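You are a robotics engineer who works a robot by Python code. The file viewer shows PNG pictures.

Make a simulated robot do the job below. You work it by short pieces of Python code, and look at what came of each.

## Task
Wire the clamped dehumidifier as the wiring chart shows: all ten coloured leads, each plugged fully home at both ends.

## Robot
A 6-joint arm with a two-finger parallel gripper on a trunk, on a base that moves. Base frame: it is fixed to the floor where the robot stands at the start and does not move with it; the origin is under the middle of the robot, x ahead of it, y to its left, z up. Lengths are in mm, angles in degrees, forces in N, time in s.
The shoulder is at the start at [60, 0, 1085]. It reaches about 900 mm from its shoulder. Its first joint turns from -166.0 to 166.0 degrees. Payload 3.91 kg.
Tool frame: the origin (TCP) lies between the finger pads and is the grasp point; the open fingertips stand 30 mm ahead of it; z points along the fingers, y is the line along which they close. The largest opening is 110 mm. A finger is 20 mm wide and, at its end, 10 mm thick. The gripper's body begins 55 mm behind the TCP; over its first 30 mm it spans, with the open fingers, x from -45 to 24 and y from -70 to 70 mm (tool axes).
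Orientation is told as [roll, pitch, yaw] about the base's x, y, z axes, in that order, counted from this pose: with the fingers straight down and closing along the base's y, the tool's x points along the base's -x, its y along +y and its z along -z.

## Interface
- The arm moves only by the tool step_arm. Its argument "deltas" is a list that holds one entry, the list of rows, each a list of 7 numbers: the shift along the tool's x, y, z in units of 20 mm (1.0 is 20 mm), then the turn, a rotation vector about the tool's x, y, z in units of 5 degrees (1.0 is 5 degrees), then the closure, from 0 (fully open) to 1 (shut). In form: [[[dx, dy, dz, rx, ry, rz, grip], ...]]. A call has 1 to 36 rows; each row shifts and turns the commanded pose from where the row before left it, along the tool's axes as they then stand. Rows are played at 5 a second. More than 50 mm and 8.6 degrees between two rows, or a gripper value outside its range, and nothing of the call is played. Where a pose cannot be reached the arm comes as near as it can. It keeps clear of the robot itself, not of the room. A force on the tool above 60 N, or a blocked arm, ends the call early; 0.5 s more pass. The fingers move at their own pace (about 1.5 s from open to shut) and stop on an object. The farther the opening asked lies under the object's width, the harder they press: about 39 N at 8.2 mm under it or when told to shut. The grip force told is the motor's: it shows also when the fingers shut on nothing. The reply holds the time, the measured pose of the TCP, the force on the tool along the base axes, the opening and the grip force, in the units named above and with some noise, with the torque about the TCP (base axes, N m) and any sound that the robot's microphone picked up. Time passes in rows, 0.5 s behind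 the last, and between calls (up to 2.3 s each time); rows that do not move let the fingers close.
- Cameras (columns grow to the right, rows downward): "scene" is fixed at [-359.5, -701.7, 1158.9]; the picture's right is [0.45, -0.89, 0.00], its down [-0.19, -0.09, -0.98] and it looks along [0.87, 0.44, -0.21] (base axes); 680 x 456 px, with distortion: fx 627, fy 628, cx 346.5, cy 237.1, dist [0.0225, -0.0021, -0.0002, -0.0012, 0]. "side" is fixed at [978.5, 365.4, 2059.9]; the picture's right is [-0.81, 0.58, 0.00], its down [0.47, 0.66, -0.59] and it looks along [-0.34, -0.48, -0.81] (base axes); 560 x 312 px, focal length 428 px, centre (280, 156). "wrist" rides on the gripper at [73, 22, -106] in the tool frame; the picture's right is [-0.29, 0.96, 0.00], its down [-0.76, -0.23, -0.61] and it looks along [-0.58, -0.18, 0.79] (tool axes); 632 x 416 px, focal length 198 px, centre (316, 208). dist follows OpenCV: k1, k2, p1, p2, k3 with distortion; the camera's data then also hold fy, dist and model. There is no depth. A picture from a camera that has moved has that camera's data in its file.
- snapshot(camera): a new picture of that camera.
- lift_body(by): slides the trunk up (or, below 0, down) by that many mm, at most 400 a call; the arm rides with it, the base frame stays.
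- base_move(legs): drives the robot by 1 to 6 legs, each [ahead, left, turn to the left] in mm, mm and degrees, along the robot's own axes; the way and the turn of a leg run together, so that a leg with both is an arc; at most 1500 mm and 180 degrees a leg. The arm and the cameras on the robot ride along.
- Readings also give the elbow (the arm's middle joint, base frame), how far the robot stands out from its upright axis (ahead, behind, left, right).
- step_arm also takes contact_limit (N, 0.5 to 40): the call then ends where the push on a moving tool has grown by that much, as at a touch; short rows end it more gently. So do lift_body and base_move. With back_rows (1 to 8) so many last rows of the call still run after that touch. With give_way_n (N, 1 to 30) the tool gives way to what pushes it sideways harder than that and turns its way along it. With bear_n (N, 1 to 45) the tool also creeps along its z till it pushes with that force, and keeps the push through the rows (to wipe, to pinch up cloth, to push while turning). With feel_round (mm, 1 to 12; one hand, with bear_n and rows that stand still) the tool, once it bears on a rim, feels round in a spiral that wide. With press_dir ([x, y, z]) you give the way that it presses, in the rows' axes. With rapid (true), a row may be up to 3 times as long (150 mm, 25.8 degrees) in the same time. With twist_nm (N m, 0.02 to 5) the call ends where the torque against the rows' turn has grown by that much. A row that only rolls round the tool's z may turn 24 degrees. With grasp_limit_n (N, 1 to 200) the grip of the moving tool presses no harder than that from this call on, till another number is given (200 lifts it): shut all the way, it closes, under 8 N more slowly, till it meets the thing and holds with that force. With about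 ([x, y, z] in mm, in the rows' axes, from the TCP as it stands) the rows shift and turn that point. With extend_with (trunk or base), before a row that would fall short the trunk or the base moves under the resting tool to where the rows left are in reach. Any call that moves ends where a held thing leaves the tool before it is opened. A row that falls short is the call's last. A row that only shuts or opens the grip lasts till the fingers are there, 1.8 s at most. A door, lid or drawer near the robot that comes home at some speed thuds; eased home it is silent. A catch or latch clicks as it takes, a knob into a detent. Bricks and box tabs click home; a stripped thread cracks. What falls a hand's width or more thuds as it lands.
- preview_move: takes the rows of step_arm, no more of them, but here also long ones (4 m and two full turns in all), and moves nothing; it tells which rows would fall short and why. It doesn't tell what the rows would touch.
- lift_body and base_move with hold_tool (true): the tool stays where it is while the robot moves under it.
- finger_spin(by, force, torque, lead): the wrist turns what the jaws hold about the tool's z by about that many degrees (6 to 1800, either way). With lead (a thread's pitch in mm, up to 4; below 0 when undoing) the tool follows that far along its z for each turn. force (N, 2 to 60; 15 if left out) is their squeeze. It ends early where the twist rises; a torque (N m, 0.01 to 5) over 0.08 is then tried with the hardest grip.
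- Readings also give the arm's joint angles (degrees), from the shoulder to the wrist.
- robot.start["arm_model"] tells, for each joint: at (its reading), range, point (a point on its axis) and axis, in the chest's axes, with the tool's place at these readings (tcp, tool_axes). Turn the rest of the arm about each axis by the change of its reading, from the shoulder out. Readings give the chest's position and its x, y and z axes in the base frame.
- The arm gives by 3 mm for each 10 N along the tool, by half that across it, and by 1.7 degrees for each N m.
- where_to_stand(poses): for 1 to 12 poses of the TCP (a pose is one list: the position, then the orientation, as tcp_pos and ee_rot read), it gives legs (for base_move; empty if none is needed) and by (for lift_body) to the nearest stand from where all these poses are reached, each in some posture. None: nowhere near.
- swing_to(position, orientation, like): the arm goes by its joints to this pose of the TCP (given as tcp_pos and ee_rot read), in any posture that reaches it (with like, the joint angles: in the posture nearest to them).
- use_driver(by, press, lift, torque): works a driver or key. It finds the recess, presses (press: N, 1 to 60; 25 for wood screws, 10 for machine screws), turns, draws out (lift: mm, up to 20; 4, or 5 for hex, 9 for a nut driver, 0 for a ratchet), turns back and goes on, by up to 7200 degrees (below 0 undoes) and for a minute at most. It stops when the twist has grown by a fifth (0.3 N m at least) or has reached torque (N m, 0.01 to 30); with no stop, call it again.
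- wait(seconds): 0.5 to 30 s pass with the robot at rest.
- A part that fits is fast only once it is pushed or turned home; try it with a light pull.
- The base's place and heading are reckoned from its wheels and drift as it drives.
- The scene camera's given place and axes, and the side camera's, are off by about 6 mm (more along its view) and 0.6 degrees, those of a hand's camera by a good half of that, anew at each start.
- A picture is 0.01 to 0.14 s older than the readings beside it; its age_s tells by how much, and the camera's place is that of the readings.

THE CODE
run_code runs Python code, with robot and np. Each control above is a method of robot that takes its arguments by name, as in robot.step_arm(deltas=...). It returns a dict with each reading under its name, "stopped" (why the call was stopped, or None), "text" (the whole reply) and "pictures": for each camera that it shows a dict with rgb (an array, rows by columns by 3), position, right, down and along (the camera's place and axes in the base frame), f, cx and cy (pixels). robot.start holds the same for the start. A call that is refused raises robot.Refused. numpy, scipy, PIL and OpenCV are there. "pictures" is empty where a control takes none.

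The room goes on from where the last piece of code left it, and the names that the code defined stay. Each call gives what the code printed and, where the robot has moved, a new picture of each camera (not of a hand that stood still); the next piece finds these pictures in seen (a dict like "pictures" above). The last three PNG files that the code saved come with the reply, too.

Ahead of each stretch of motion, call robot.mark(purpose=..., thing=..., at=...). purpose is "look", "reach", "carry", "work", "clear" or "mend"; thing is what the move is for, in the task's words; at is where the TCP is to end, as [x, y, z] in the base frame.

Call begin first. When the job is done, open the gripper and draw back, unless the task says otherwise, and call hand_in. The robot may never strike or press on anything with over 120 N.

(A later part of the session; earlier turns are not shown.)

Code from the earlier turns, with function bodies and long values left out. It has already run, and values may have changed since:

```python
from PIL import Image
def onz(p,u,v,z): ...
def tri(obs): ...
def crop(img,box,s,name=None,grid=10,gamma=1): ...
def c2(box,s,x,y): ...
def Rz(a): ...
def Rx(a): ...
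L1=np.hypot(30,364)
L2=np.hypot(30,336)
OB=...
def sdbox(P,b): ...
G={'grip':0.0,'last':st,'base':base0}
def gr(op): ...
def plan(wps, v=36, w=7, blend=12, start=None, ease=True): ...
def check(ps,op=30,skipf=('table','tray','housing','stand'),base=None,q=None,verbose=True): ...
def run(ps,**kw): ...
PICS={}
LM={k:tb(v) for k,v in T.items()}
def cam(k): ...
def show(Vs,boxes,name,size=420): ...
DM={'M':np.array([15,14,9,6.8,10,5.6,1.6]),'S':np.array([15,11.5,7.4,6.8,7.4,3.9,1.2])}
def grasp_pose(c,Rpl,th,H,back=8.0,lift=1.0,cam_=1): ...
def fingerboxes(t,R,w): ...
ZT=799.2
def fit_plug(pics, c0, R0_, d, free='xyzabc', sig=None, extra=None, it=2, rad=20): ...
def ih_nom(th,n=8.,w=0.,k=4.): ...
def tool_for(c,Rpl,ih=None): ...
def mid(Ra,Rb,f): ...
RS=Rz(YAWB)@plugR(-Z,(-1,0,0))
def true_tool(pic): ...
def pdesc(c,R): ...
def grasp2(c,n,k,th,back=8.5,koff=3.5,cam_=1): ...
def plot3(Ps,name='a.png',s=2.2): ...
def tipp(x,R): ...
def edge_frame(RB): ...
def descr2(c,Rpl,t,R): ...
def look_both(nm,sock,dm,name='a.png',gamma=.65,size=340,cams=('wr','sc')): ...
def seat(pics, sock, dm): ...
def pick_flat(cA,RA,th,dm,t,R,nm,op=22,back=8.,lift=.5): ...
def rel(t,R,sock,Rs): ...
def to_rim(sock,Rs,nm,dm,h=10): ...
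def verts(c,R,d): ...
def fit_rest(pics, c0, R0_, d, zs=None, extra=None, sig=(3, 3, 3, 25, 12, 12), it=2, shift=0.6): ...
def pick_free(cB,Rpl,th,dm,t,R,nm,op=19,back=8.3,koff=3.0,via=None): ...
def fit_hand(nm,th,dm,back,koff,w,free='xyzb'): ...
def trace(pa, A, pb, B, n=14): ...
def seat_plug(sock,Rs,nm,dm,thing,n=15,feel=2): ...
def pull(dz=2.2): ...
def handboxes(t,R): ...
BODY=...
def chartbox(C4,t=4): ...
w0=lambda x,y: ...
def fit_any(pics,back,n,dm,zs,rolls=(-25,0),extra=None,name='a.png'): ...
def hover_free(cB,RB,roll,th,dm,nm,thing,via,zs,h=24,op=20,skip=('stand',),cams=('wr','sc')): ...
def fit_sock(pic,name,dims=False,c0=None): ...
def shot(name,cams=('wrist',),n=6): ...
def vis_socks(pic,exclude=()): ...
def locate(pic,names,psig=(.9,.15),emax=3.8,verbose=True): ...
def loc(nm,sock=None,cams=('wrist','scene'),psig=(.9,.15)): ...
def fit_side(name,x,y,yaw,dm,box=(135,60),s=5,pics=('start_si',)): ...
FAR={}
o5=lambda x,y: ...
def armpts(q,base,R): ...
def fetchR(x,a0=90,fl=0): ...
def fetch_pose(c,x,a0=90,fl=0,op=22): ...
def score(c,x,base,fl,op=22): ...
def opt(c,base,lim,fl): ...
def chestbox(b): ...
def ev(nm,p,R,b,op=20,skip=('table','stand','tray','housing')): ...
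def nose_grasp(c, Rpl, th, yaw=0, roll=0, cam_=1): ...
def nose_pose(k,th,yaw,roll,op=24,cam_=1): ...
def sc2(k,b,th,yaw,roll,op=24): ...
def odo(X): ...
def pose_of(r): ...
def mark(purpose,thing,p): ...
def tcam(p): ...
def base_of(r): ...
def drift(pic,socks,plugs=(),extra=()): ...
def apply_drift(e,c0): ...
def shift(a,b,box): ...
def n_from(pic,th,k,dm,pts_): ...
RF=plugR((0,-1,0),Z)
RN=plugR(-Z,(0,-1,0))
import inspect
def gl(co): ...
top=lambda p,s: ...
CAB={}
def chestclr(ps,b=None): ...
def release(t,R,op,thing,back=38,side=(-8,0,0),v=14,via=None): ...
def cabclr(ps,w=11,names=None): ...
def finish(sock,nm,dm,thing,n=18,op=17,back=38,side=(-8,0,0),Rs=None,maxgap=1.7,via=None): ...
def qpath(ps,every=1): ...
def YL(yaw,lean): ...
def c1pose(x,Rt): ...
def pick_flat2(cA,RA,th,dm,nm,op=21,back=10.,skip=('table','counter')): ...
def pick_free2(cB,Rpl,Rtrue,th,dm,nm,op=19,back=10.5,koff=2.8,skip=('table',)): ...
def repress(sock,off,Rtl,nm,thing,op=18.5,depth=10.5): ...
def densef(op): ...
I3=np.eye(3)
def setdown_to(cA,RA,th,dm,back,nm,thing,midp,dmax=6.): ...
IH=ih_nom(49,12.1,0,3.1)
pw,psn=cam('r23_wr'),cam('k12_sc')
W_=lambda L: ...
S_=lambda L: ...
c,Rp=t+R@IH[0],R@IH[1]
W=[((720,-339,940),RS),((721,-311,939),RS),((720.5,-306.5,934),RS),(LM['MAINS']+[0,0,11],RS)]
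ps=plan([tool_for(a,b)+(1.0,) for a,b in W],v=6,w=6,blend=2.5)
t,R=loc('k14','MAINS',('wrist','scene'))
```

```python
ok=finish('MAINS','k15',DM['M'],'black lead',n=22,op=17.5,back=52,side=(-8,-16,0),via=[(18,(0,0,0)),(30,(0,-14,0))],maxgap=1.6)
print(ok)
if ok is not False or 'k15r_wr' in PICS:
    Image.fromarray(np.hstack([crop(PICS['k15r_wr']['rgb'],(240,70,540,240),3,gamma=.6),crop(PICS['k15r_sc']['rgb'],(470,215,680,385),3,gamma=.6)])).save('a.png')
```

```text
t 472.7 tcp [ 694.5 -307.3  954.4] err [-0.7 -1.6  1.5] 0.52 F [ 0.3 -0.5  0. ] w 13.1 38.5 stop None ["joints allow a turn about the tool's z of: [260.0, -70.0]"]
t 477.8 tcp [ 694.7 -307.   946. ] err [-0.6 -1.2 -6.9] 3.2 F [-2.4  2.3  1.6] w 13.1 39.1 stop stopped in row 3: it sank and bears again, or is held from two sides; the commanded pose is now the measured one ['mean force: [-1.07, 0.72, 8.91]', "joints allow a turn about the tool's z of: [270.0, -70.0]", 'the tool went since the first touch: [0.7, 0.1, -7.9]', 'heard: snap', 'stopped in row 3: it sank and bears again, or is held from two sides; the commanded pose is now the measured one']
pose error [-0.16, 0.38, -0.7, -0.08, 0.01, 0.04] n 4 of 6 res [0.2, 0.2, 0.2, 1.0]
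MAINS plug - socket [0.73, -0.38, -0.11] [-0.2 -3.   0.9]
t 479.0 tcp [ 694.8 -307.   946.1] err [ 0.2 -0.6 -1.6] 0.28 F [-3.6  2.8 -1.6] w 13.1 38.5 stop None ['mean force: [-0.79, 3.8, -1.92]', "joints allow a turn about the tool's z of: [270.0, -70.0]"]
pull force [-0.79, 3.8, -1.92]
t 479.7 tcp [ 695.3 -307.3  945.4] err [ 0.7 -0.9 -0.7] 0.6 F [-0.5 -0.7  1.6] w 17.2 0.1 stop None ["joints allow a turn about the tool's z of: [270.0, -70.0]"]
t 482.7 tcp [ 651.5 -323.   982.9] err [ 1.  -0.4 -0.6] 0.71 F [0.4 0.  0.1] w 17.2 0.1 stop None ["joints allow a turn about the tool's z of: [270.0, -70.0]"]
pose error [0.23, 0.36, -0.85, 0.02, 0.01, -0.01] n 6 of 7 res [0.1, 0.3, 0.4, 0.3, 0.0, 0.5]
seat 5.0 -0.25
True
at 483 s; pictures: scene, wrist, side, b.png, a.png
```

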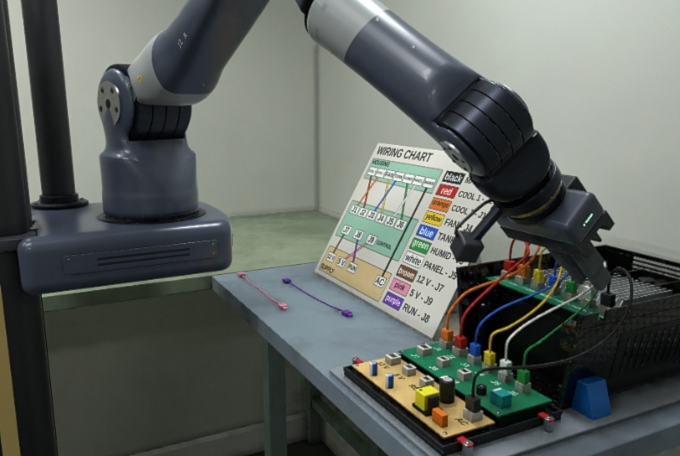

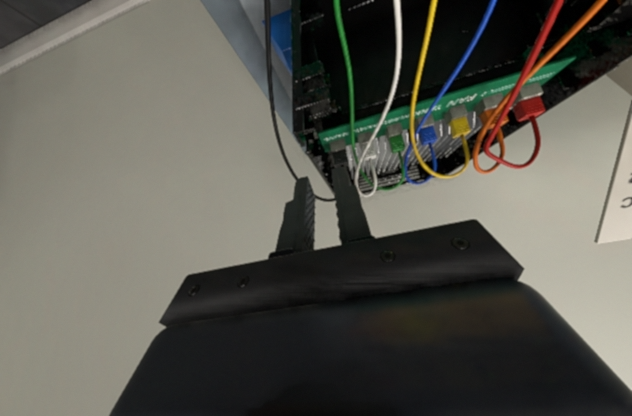

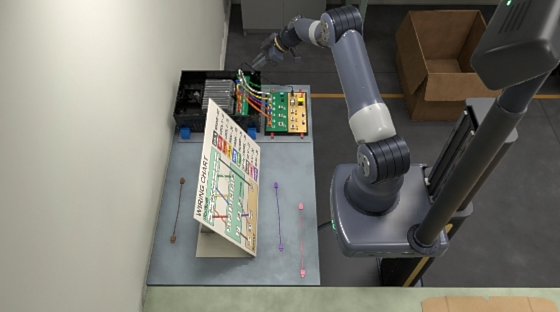

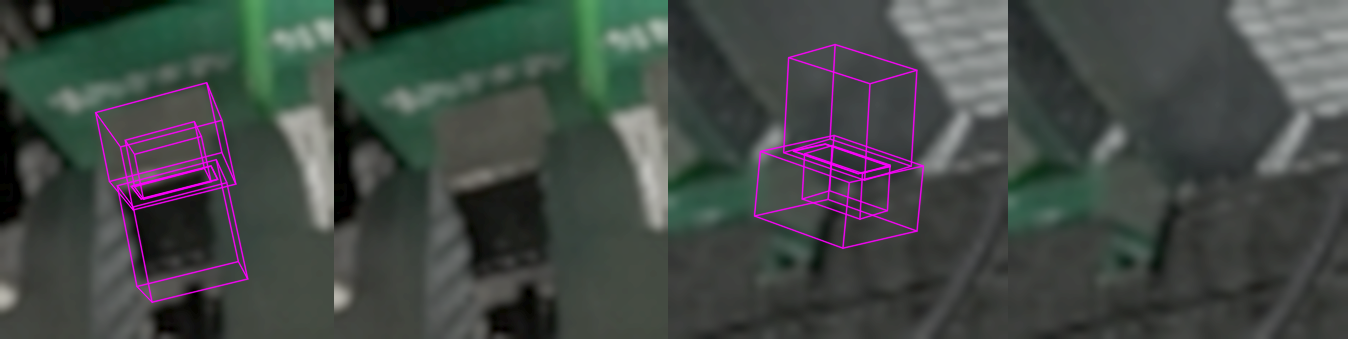

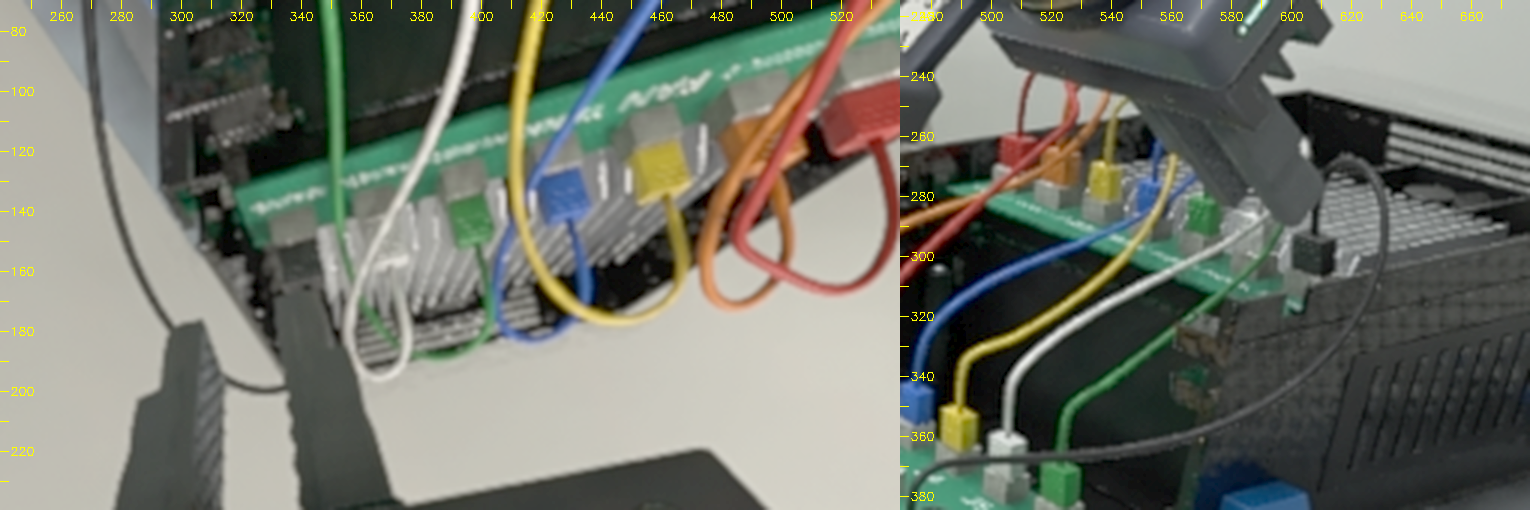

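```python
for a in((54,8,0),(56,8,0),(56,12,0),(56,14,-3),(58,12,0)): print(a,sc2('brownB',G['base'],*a,op=23))
for k,d_ in(('purpleA','S'),('pinkA','S')):
    for th,back in((44,12),(50,10),(55,9)):
        for yaw in(-6,0,6):
            pg,Rg=grasp_pose(FAR[k][0],Rz(yaw)@FAR[k][1],th,7.8,back,.5);ev(f'{k} {th} {yaw}',pg,Rg,G['base'],21,skip=('table',))
ih=ih_nom(50,11,0,3.4)
for s_ in('J7','J8','J9','12V','5V','RUN'): ev(s_,*tool_for(LM[s_],RS,ih),G['base'],17,skip=('table','tray'))
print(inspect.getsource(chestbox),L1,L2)
```

```text
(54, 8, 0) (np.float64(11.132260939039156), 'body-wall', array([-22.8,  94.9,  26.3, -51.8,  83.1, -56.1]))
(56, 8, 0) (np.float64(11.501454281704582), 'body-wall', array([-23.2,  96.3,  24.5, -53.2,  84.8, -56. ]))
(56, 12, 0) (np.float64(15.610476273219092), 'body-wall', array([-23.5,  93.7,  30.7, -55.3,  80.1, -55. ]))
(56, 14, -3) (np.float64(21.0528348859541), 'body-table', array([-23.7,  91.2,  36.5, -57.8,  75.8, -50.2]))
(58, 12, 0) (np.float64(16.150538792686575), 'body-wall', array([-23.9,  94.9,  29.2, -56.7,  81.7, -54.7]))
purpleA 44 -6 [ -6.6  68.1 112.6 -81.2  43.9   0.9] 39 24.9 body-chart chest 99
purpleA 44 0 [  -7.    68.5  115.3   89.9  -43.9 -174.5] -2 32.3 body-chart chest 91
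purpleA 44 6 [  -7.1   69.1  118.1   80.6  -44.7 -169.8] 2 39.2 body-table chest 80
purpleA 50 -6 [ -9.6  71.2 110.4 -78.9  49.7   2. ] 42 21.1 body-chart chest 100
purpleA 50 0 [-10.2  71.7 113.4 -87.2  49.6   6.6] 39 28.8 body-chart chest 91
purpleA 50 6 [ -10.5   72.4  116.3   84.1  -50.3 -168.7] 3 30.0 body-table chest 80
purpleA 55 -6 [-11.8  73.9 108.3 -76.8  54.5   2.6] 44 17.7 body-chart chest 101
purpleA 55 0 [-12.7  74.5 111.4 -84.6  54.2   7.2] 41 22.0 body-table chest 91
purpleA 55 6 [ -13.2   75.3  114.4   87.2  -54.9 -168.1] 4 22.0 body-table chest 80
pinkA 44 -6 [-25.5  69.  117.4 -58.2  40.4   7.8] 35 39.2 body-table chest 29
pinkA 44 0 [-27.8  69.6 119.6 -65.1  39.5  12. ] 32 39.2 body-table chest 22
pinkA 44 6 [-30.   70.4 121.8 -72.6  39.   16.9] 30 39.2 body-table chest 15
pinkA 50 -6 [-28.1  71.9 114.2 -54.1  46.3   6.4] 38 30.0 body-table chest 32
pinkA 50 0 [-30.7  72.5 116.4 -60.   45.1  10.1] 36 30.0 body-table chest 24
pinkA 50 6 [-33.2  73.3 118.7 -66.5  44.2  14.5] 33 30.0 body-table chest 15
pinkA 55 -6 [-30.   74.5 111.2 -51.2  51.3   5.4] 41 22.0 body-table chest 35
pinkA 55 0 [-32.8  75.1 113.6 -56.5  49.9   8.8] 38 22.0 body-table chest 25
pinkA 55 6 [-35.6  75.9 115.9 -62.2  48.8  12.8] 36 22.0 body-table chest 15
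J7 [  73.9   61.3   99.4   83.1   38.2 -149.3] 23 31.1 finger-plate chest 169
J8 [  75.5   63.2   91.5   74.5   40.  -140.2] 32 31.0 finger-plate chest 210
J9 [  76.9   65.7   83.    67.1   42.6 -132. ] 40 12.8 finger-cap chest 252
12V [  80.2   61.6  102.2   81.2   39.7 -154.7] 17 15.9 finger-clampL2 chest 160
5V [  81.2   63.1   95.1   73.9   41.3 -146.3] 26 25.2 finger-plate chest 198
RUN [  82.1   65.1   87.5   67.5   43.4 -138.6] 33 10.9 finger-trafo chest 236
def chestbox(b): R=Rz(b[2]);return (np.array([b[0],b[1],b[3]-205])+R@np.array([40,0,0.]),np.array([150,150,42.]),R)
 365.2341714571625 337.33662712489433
at 483 s; pictures: none, as the robot has not moved
```

```python
pW,RW=nose_pose('brownB',56,14,-3,23);hvW=pW+[-6,16,22]
wps=[(np.array([612,-290,1012.]),YL(3,-34),gr(20)),(np.array([585,0,1012.]),YL(25,2),gr(23)),(np.array([585,300,1000.]),YL(72,28),gr(23)),(np.array([700,445,942.]),YL(104,50),gr(23)),(np.array([850,450,885.]),RW,gr(23)),(pW+[-22,76,30],RW,gr(23)),(hvW,RW,gr(23))]
ps=plan(wps,v=44,w=7,blend=26);ok=check(ps,op=23,skipf=('table','counter'));print(chestclr(ps),cabclr(ps))
if ok:
    mark('reach','brown lead',pW);r=run(ps+[ps[-1]])
    shot('w1',('wrist','scene','side'));t,R=true_tool('w1_wr');G['cmd']=(t,R)
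    c,Rr,e,Vs,B=fit_plug(['w1_wr'],*FAR['brownB'],DM['M'],free='xyc',extra=fingerboxes(t,R,23),sig=[5,5,5,5,5,5],it=3);pdesc(c,Rr);print(c-FAR['brownB'][0],e);show(Vs,B[:2],'a.png',380)
```

```text
rows 31 margin 28 maxjump 11 clear (27.5, 'body-wall', 30) qend [-25.3  88.3  38.7 -56.9  77.3 -50.2]
122 {'red': (78.4, 4), 'orange': (74.5, 4), 'blue': (73.8, 0), 'white': (42.0, 0), 'green': (58.1, 0)}
t 490.2 tcp [900.1 330.6 847.4] err [-4.5  0.6 -0.9] 0.38 F [-0.2 -0.   0.5] w 22.0 0.0 stop None ["joints allow a turn about the tool's z of: [220.0, -120.0]"]
shoulder [917.34, 304.4, 804.1] heading 89.3 dip -0.0 roll 0.0 k [0.0, 0.0, 1.0]
[1.4 0.  0. ] 0.9068846669610657
at 490 s; pictures: scene, wrist, side, a.png
```

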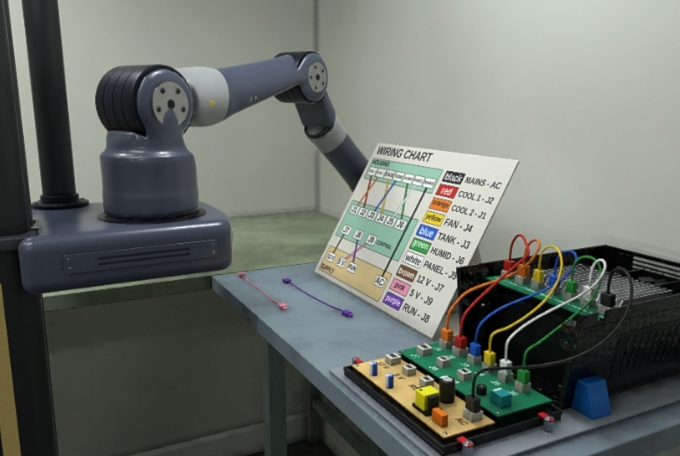

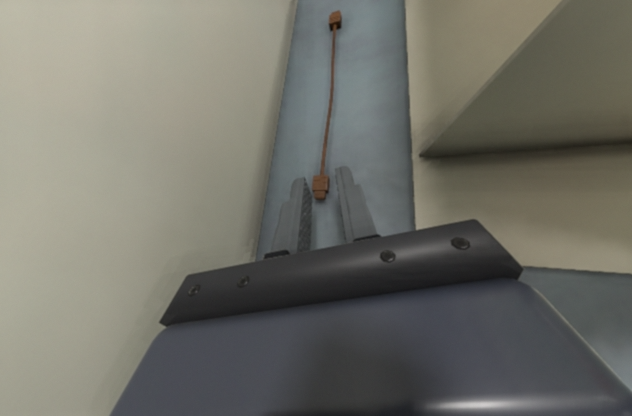

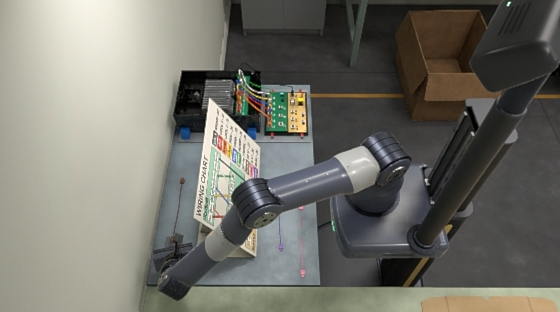

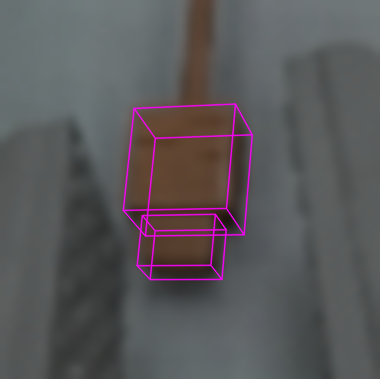

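```python
FAR['brownB']=(c,Rr);pW,RW=nose_pose('brownB',56,14,-3,23)
ps=plan([(pW+[-1.5,4,11],RW,gr(23.5)),(pW+[0,0,2.5],RW,gr(23.5))],v=6,blend=3)+[(pW+[0,0,d_],RW,gr(23.5)) for d_ in(1.2,.4,-.2,-.8,-1.4,-2,-2.6)]
r=run(ps,contact_limit=2.0)
shot('w2',('wrist',));t,R=true_tool('w2_wr');print(t-pW,[(t+R@[-10,s*11,30])[2] for s in(1,-1)])
c,Rr,e,Vs,B=fit_plug(['w2_wr'],*FAR['brownB'],DM['M'],free='xyc',extra=fingerboxes(t,R,23),sig=[4,4,4,5,5,5]);pdesc(c,Rr);print(e,R.T@(c-7*Rr[:,0]-t));show(Vs,B[:2]+B[3:5],'a.png',420);
```

```text
t 493.7 tcp [913.2 314.3 825.2] err [1.2 0.2 1.5] 0.26 F [0.2 0.  0. ] w 23.3 0.1 stop stopped in row 14: the force on the tool changed by as much as was asked; the commanded pose now lies on the row's line, as far along as the tool got ["joints allow a turn about the tool's z of: [220.0, -120.0]", "stopped in row 14: the force on the tool changed by as much as was asked; the commanded pose now lies on the row's line, as far along as the tool got"]
[ 0.6  0.7 -1.6] [np.float64(799.001270104936), np.float64(800.1293568548053)]
shoulder [915.78, 304.18, 804.1] heading 88.9 dip -0.0 roll 0.0 k [0.0, 0.0, 1.0]
1.0860236962697762 [-6.9  2.1 26.3]
at 494 s; pictures: scene, wrist, side, a.png
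```

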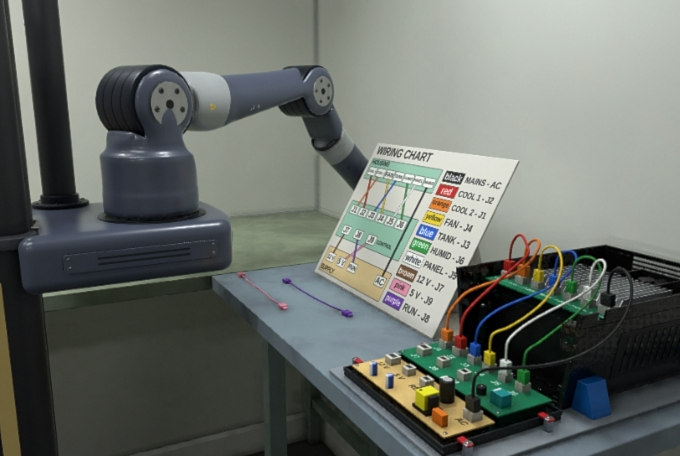

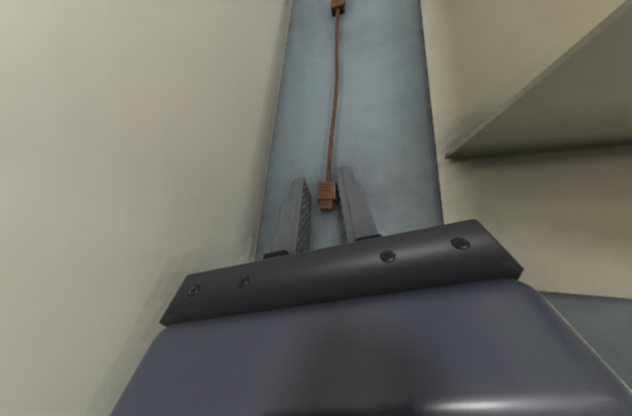

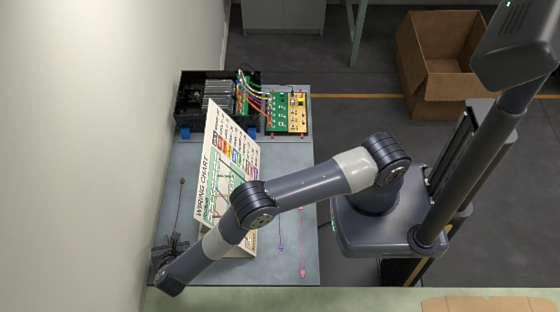

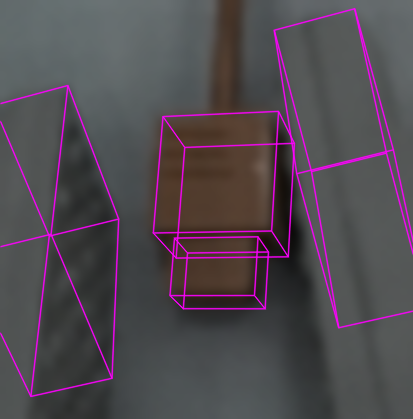

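```python
G['cmd']=(t,R);r=run([(t+[0,0,.4],R,1.0)]*2)
C1=t+R@[-10,0,30]
if 12<r['gripper_width']<15:
    W=[(C1+[-2,14,10],R),((908,400,813),YL(110,55)),((883,485,813),YL(122,55)),((835,538,813),YL(138,55)),((803,557,810),YL(146,56)),((793,562,804),YL(147,56))]
    ps=plan([c1pose(a,b)+(1.0,) for a,b in W],v=26,w=6,blend=14)
    if check(ps,op=13,skipf=('table','counter')):
        mark('carry','brown lead',ps[-1][0]);r=run(ps+[ps[-1]])
        shot('w3',('wrist','scene','side'))
```

```text
t 494.4 tcp [911.9 314.3 826.4] err [-0.7 -0.5  1.3] 0.11 F [-0.3 -0.4 -0.7] w 13.3 38.6 stop None ["joints allow a turn about the tool's z of: [220.0, -120.0]"]
rows 15 margin 24 maxjump 6 clear (19.6, 'body-wall', 0) qend [-52.7  83.   57.4 -69.1  62.3 -46. ]
t 497.8 tcp [775.8 571.9 830.4] err [-1.  -0.6  1.3] 0.24 F [ 0.2  0.5 -0.6] w 13.3 38.6 stop None ["joints allow a turn about the tool's z of: [210.0, -120.0]"]
at 498 s; pictures: scene, wrist, side
```

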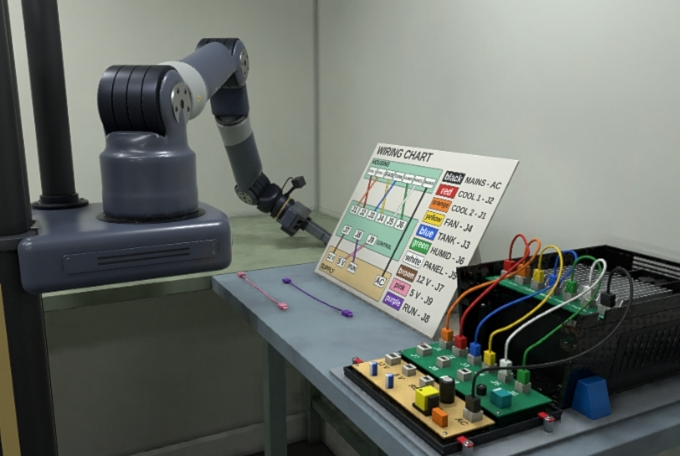

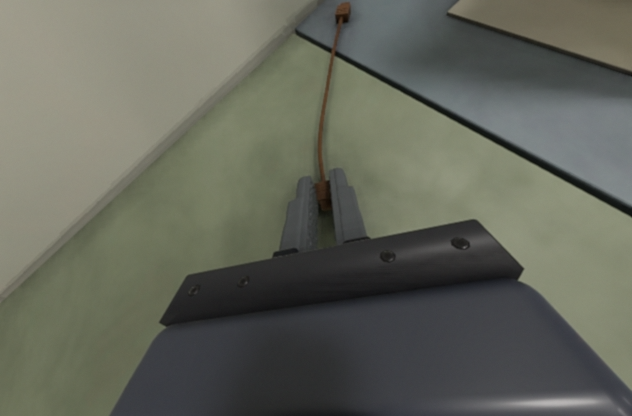

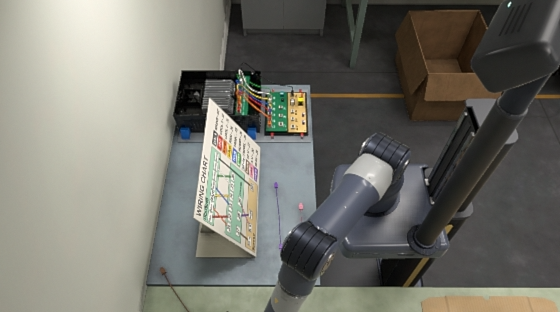

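```python
p_=cam('w3_si');X=onz(p_,163,271,804);X2=onz(p_,171,285,800.8);hd=np.degrees(np.arctan2(*(X-X2)[1::-1]))
outs=[fit_plug(['w3_si'],X+(3.5+dx)*Rz(hd)[:,0],Rz(hd),DM['M'],free='xyc',sig=[5,5,5,8,8,8],it=3) for dx in(-4,0,4)]
best=min(outs,key=lambda o:o[2]);pdesc(*best[:2]);cA,RA=best[:2]
o=fit_plug(['w3_wr'],cA,RA,DM['M'],free='xyc',sig=[5,5,5,8,8,8],it=3);pdesc(*o[:2])
pg,Rg=grasp_pose(cA,RA,52,9.8,11.2,.5);ev('g',pg,Rg,G['base'],23,skip=('table','counter'))
cA,RA=setdown_to(cA,RA,52,DM['M'],11.2,'w4','brown lead',(845,510,868))
```

```text
shoulder [933.8, 396.08, 804.0] heading -56.8 dip -0.0 roll 0.0 k [0.0, 0.0, 1.0]
shoulder [934.19, 399.89, 804.0] heading -55.2 dip -0.0 roll 0.0 k [0.0, 0.0, 1.0]
g [-31.6  90.5  35.4 -58.1  68.2 -60.8] 27 23.6 finger-wall chest 396
t 499.7 tcp [775.8 571.4 825.9] err [-1.  -1.1  2.8] 0.29 F [ 0.7  0.5 -0.4] w 13.3 38.4 stop stopped in row 6: the force on the tool changed by as much as was asked; the commanded pose now lies on the row's line, as far along as the tool got ["joints allow a turn about the tool's z of: [210.0, -120.0]", "stopped in row 6: the force on the tool changed by as much as was asked; the commanded pose now lies on the row's line, as far along as the tool got"]
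rows 11 margin 31 maxjump 4 clear (21.6, 'body-counter', 0) qend [-32.5  87.4  38.  -57.6  69.  -60.8]
t 500.2 tcp [776.2 571.2 825.2] err [ 0.4 -0.2 -1.1] 0.1 F [-0.5  0.2 -0.1] w 23.3 0.0 stop None ["joints allow a turn about the tool's z of: [210.0, -120.0]"]
t 502.8 tcp [914.4 428.7 846.8] err [ 1.5  0.7 -0.9] 0.34 F [-0.9 -0.4  0.1] w 23.3 0.1 stop None ["joints allow a turn about the tool's z of: [230.0, -110.0]"]
shoulder [934.55, 396.15, 804.0] heading -55.8 dip -0.0 roll 0.0 k [0.0, 0.0, 1.0]
0.7153013373754559
at 503 s; pictures: scene, wrist, side, a.png
```

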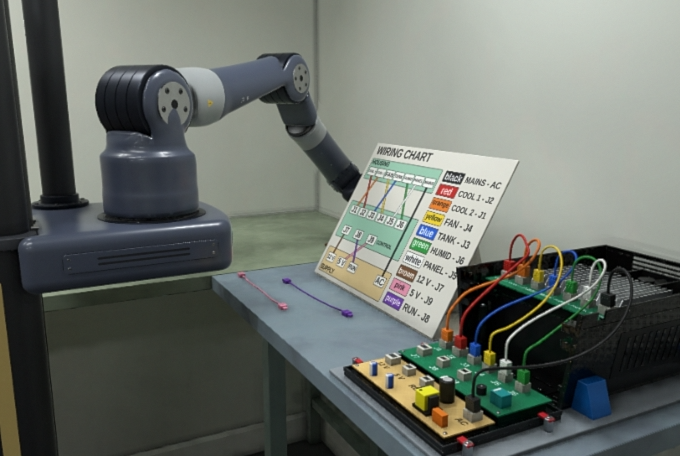

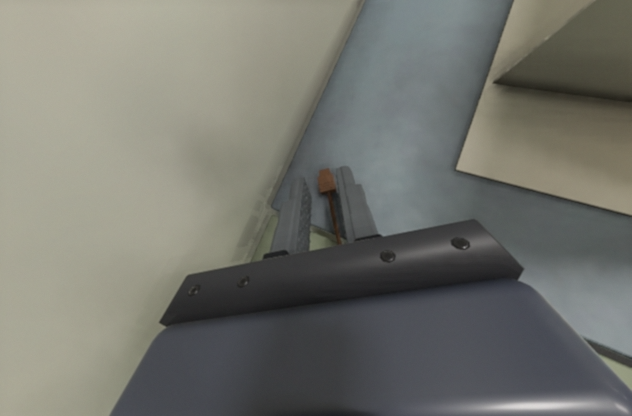

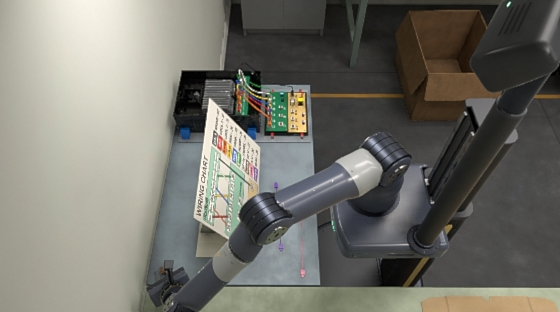

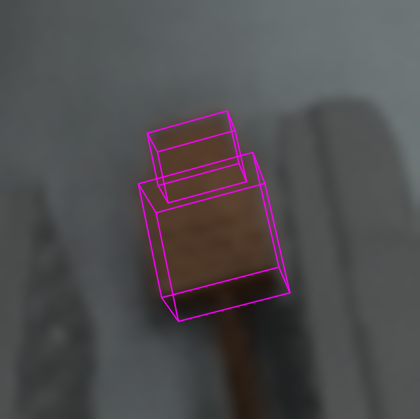

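```python
IH=pick_flat2(cA,RA,52,DM['M'],'w5',op=22,back=11.2)
if 12.5<G['last']['gripper_width']<14:
    t,R=G['cmd'];c,Rp=t+R@IH[0],R@IH[1]
    W=[(c+[-10,12,22],Rp),((870,430,925),Rp),((780,445,1020),mid(Rp,RF,.3)),((650,430,1030),mid(Rp,RF,.8)),((560,350,1028),mid(RF,RN,.05)),((556,150,1005),mid(RF,RN,.5)),((568,20,985),mid(RF,RN,.9)),((575,-45,972),RN)]
    ps=plan([tool_for(a,b)+(1.0,) for a,b in W],v=34,w=7,blend=24)
    ok=check(ps,op=13,skipf=('table','counter'));print(chestclr(ps),cabclr(ps,w=13))
    if ok:
        mark('carry','brown lead',tool_for(LM['J7'],RS)[0]);r=run(ps+[ps[-1]])
        shot('w6',('wrist','scene','side'))
```

```text
rows 7 margin 28 maxjump 2 clear (23.5, 'finger-wall', 6) qend [-31.6  90.2  36.3 -58.7  67.2 -60.7]
t 505.9 tcp [919.5 421.4 825.9] err [1.1 1.6 2.7] 0.27 F [-0.9 -0.6  2. ] w 23.3 0.1 stop stopped in row 13: the force on the tool changed by as much as was asked; the commanded pose now lies on the row's line, as far along as the tool got ["joints allow a turn about the tool's z of: [230.0, -110.0]", "stopped in row 13: the force on the tool changed by as much as was asked; the commanded pose now lies on the row's line, as far along as the tool got"]
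open fit 1.1 C1 z 800.6
theta 52.0 shoulder from C1 [12.92, 1.51, 4.3] y in plug axes [0.003, -1.0, 0.0]
t 506.7 tcp [919.7 421.6 825.9] err [ 0.2  0.2 -0.4] 0.17 F [0.1 0.8 0. ] w 13.2 39.4 stop None ["joints allow a turn about the tool's z of: [230.0, -110.0]"]
rows 31 margin 17 maxjump 19 clear (31.9, 'finger-wall', 0) qend [  57.9   50.2   80.1   19.6   83.4 -155.5]
103 {'red': (135.6, 30), 'orange': (127.2, 30), 'blue': (172.4, 30), 'white': (217.9, 30), 'green': (207.2, 30)}
t 514.3 tcp [ 579.1  -68.5 1006.9] err [ 4.1 -1.1  4.5] 0.46 F [ 0.4 -0.4 -0.6] w 13.2 39.5 stop None ["joints allow a turn about the tool's z of: [320.0, -10.0]"]
at 514 s; pictures: scene, wrist, side, a.png
```

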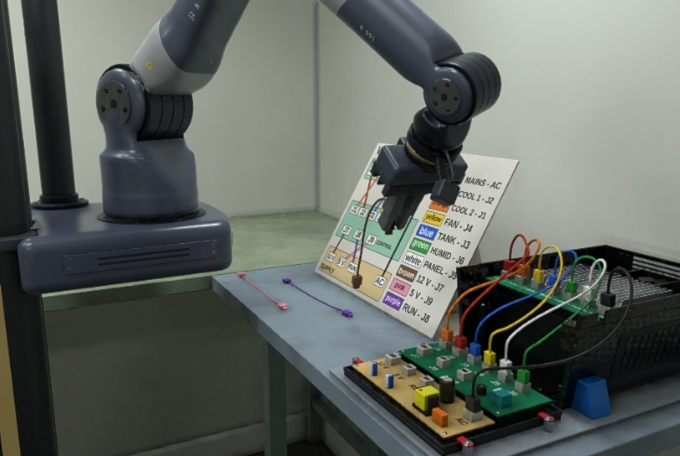

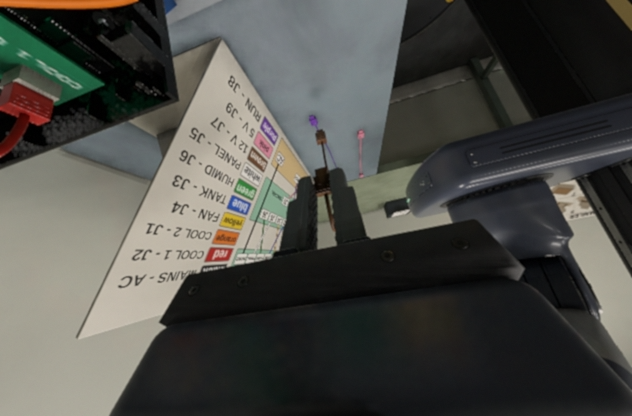

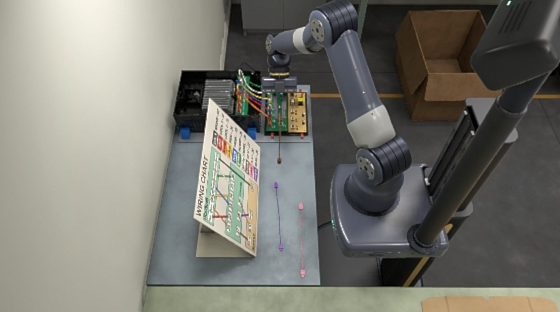

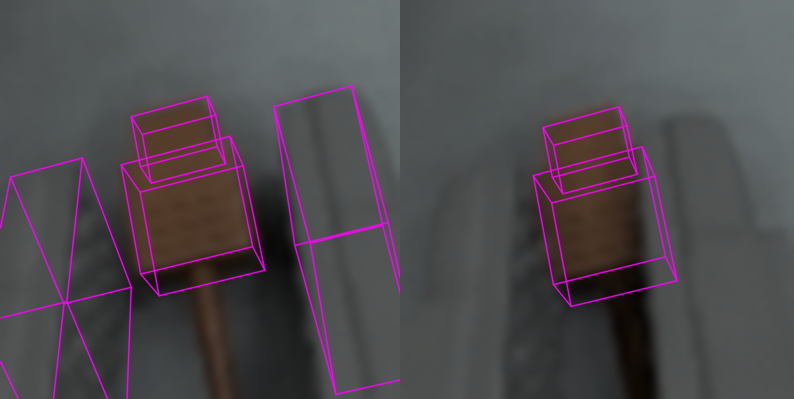

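```python
t,R=true_tool('w6_wr');G['cmd']=(t,R)
print(tri([(cam('w6_wr'),319.5,130),(cam('w6_sc'),355.5,288),(cam('w6_si'),279.5,161)]),t+R@IH[0])
```

```text
(array([577.3,  43.8, 866.2]), [2.6, 2.4, 1.3]) [578.3 -45.8 976.6]
at 514 s; pictures: none, as the robot has not moved
```

```python
from scipy.spatial import cKDTree
def bodycab(ps):
    P=np.vstack([CAB[k] for k in CAB]);T=cKDTree(P);d=[T.query(BODY@R.T+p)[0].min() for p,R,g in ps];return round(min(d),1),int(np.argmin(d))
CAB['orange'][:8]=np.array([[614,-141,855],[614,-141,865],[616,-143,874],[620,-146,883],[626,-149,890],[633,-152,896],[640,-157,901],[647,-163,904]])
W=[((577,-68,922),RN),((576,-85,902),mid(RN,RS,.1)),((574,-125,882),mid(RN,RS,.65)),(LM['J7']+[-1,0,25],RS)]
ps=plan([tool_for(a,b)+(1.0,) for a,b in W],v=20,w=6.5,blend=12)
ok=check(ps,op=13,skipf=('table',));print(chestclr(ps),cabclr(ps,w=13),bodycab(ps))
if ok:
    r=run(ps+[ps[-1]])
    t,R=loc('w7','J7',('wrist','scene','side'));rel(t,R,'J7',RS);G['cmd']=(t,R);look_both('w7','J7',DM['M'],gamma=.6)
```

```text
rows 19 margin 16 maxjump 7 clear (35.8, 'finger-tray', 18) qend [  73.1   56.   100.9   77.1   36.9 -141.7]
169 {'red': (42.2, 16), 'orange': (35.7, 13), 'blue': (54.1, 18), 'white': (100.1, 18), 'green': (128.4, 18)} (np.float64(59.5), 5)
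t 518.5 tcp [ 547.9 -148.4  891.2] err [-1.9 -1.6 -1.4] 0.17 F [ 0.4  0.3 -0.8] w 13.2 39.2 stop None ["joints allow a turn about the tool's z of: [310.0, -30.0]"]
pose error [-1.68, -0.5, 0.53, -0.04, 0.02, -0.01] n 9 of 10 res [0.4, 0.1, 0.6, 0.1, 0.1, 0.3, 0.1, 0.1, 0.0]
J7 plug - socket [-3.75, -0.7, 23.65] [0.1 0.1 0. ]
at 519 s; pictures: scene, wrist, side, a.png
```

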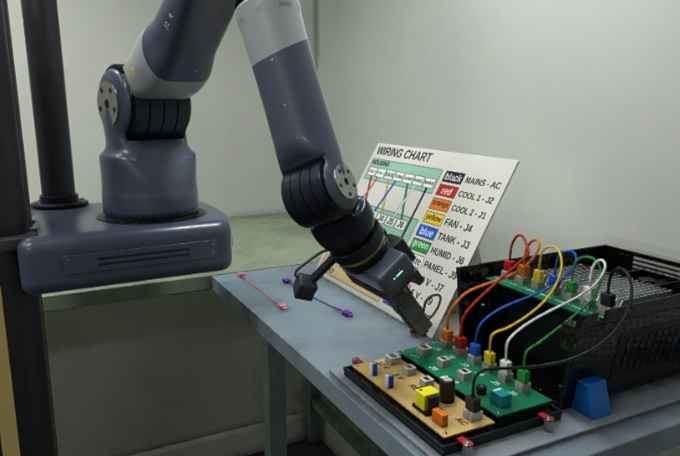

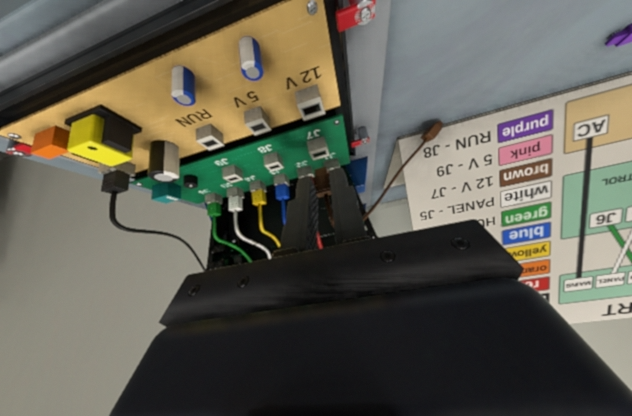

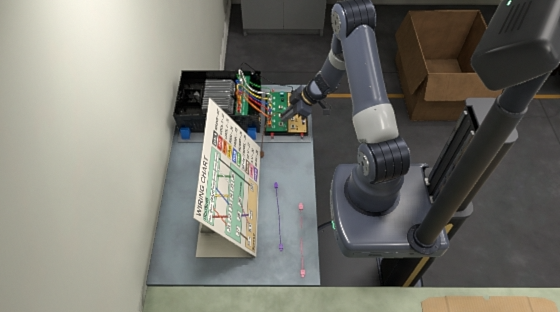

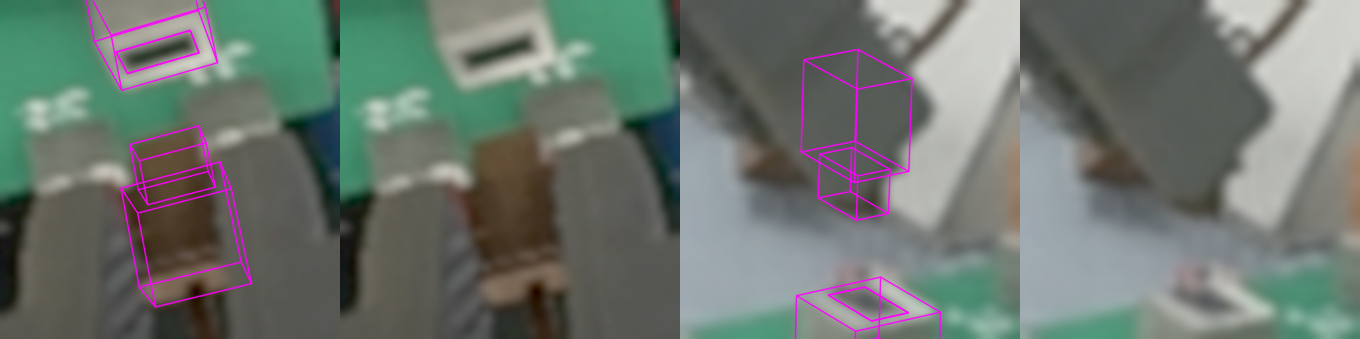

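```python
Image.fromarray(np.hstack([crop(PICS['w7_wr']['rgb'],(350,100,470,230),5,gamma=.7),crop(PICS['w7_si']['rgb'],(240,110,300,175),10,gamma=.7),crop(PICS['w7_sc']['rgb'],(390,285,455,350),10,gamma=.7)])).save('a.png')
print(tri([(cam('w7_wr'),431,131),(cam('w7_si'),262,154)]))
```

```text
(array([639.4, -28.1, 809.6]), [0.7, 0.7])
at 519 s; pictures: a.png
```

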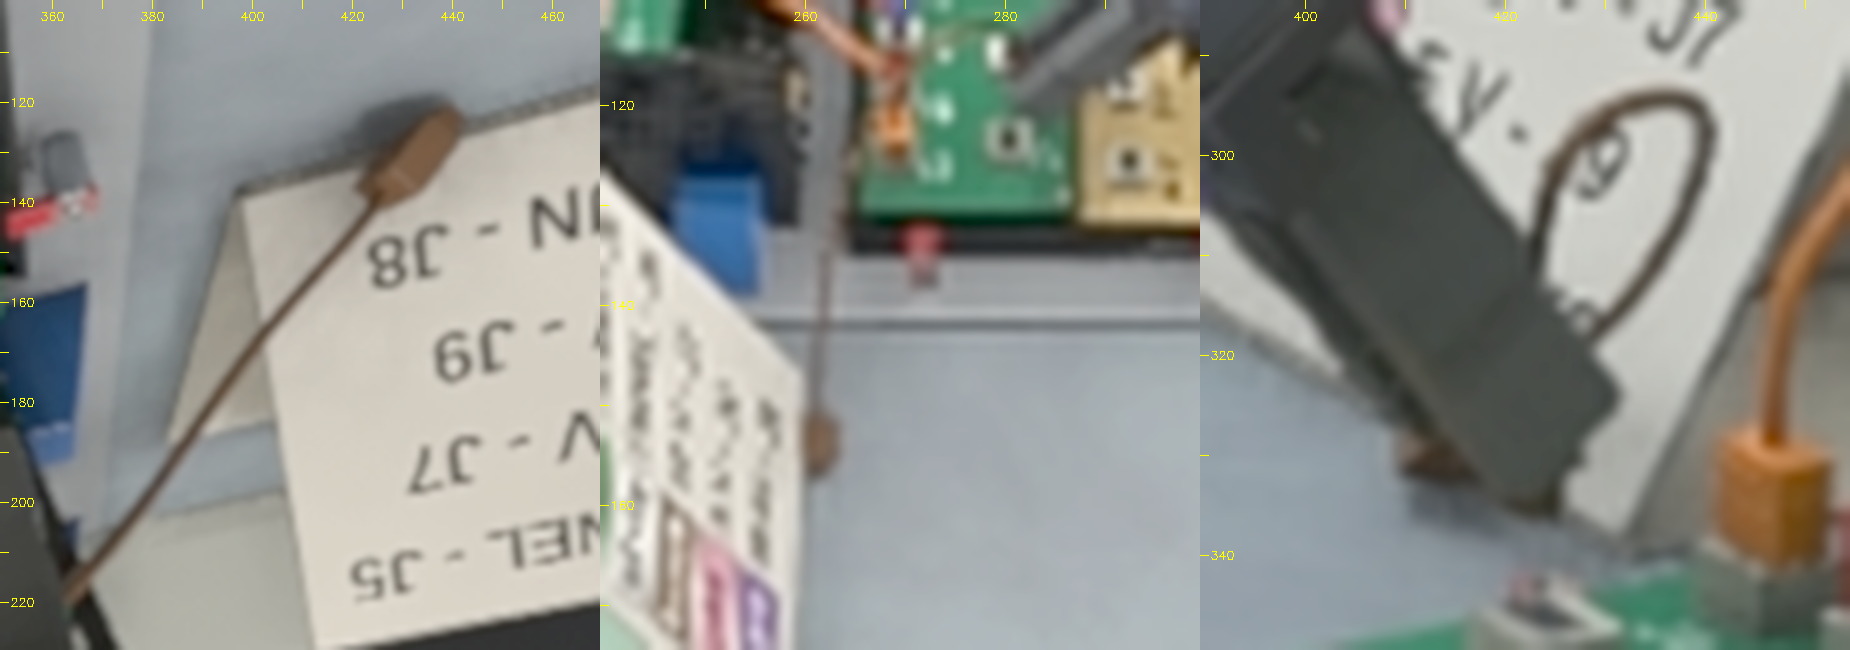

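```python
b_,e1=tri([(cam('w7_wr'),425.5,138.5),(cam('w7_si'),261.8,151)]);n_,e2=tri([(cam('w7_wr'),440,122),(cam('w7_si'),261.5,157)]);print(b_,e1,n_,e2)
cB,RB=fit_any(['w7_wr','w7_si'],b_,n_-b_,DM['M'],ZT,rolls=(-60,-40,-20,0,25))
for ro in(0,-10):
  for th in(42,50):
    for du in(0,5):
        Rq=RB@Rx(ro);pg,Rg=grasp2(cB+[du,10,0],Rq[:,0],Rq[:,2],th,12,2.5);ev(f'{ro} {th} {du}',pg,Rg,G['base'],19,skip=('table','stand'))
```

```text
[639.8 -36.1 816.5] [0.4, 0.4] [640.1 -17.8 803. ] [1.1, 1.1]
2.4 shoulder [638.74, -23.92, 806.64] heading 96.7 dip 25.0 roll -26.4 k [-0.49, 0.32, 0.81]
2.31 shoulder [639.29, -23.56, 806.49] heading 97.7 dip 22.5 roll -23.9 k [-0.45, 0.29, 0.84]
2.34 shoulder [640.82, -22.99, 805.91] heading 100.9 dip 21.0 roll -20.6 k [-0.41, 0.26, 0.87]
2.68 shoulder [642.75, -21.27, 806.21] heading 90.8 dip 28.5 roll 0.7 k [0.01, 0.48, 0.88]
2.33 shoulder [639.93, -24.49, 806.36] heading 87.4 dip 41.2 roll 23.0 k [0.42, 0.59, 0.69]
0 42 0 [ 51.4  63.7  90.6  40.6  43.  -15.9] 54 -0.7 finger-chart chest 149
0 42 5 [ 50.9  63.9  89.9  40.6  43.2 -15.2] 54 -1.9 finger-chart chest 154
0 50 0 [ 52.4  67.   83.6  35.5  53.9 -11.6] 51 -1.8 body-hwallL chest 165
0 50 5 [ 51.9  67.2  82.9  35.6  54.2 -11. ] 51 -2.0 body-hwallL chest 169
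-10 42 0 [ 55.   65.3  91.4  50.   45.4 -33.6] 53 -0.6 finger-chart chest 128
-10 42 5 [ 54.4  65.5  90.8  50.   45.5 -32.9] 53 -1.3 finger-chart chest 132
-10 50 0 [ 55.3  68.3  84.3  42.1  55.3 -26.5] 50 -0.6 finger-chart chest 146
-10 50 5 [ 54.8  68.5  83.7  42.2  55.5 -25.9] 50 -2.2 body-hwallL chest 150
at 519 s; pictures: a.png
```

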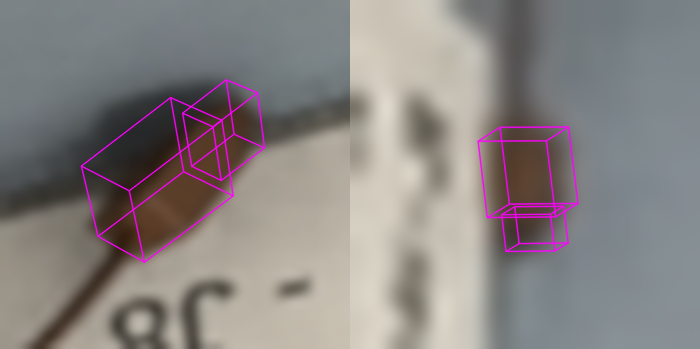

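```python
IH=ih_nom(52,12.8,0,4.0)
r=to_rim('J7',RS,'w8',DM['M'],h=10.5)
d=G['cmd'][0]+G['cmd'][1]@IH[0]-LM['J7']
if not r['stopped'] and np.abs(d[:2]).max()<2:
    ok=finish('J7','w9',DM['M'],'brown lead',n=21,op=19,back=40,side=(-10,0,0),maxgap=1.5);print(ok)
```

```text
t 519.9 tcp [ 551.9 -147.5  878.5] err [ 1.1 -0.7  0.5] 0.54 F [-0.6  0.2 -0.3] w 13.2 38.4 stop None ["joints allow a turn about the tool's z of: [310.0, -20.0]"]
pose error [-1.67, -0.6, -0.22, -0.03, -0.01, -0.06] n 9 of 10 res [0.5, 0.1, 0.6, 0.4, 0.1, 0.1, 0.0, 0.1, 0.1]
J7 plug - socket [0.49, -0.18, 10.55] [-0.1 -0.3 -0.4]
t 521.9 tcp [ 552.4 -147.7  874.4] err [ 1.6 -0.8  0.9] 0.32 F [ 2.1 -0.1 -0.2] w 13.2 39.7 stop stopped in row 5: the force on the tool changed by as much as was asked; the commanded pose now lies on the row's line, as far along as the tool got ["joints allow a turn about the tool's z of: [310.0, -20.0]", "stopped in row 5: the force on the tool changed by as much as was asked; the commanded pose now lies on the row's line, as far along as the tool got"]
t 537.6 tcp [ 551.2 -146.7  868. ] err [-1.2  1.  -6.4] 2.42 F [0.2 2.1 1.2] w 13.2 39.0 stop stopped in row 3: it sank and bears again, or is held from two sides; the commanded pose is now the measured one ['mean force: [1.65, 0.98, 8.14]', "joints allow a turn about the tool's z of: [310.0, -20.0]", 'the tool went since the first touch: [-1.0, -0.2, -6.4]', 'heard: snap', 'stopped in row 3: it sank and bears again, or is held from two sides; the commanded pose is now the measured one']
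pose error [-0.39, 0.92, -1.33, -0.02, 0.02, 0.02] n 8 of 10 res [0.3, 0.3, 0.5, 0.4, 1.8, 1.4, 0.3, 2.4]
J7 plug - socket [1.03, -0.35, 0.05] [ 0.4 -1.8  2. ]
t 538.9 tcp [ 551.4 -146.8  868.2] err [ 0.5  1.4 -0.8] 0.44 F [-1.5  1.9 -5.7] w 13.2 39.5 stop None ['mean force: [0.55, 1.8, -5.18]', "joints allow a turn about the tool's z of: [310.0, -20.0]"]
pull force [0.55, 1.8, -5.18]
t 539.6 tcp [ 552.3 -149.1  868.4] err [ 1.4 -0.9  1. ] 0.15 F [ 0.1  0.1 -0.3] w 19.4 0.1 stop None ["joints allow a turn about the tool's z of: [310.0, -20.0]"]
t 542.1 tcp [ 516.8 -149.9  900.2] err [ 1.4 -0.8  2. ] 0.17 F [-0.5  1.2 -0.2] w 19.4 0.1 stop None ["joints allow a turn about the tool's z of: [310.0, -30.0]"]
pose error [-0.9, -0.49, -0.55, 0.02, 0.01, -0.02] n 9 of 10 res [0.1, 0.5, 0.0, 0.4, 0.1, 0.1, 0.1, 0.2, 0.1]
seat -1.0 -0.25
True
at 542 s; pictures: scene, wrist, side, a.png, b.png
```

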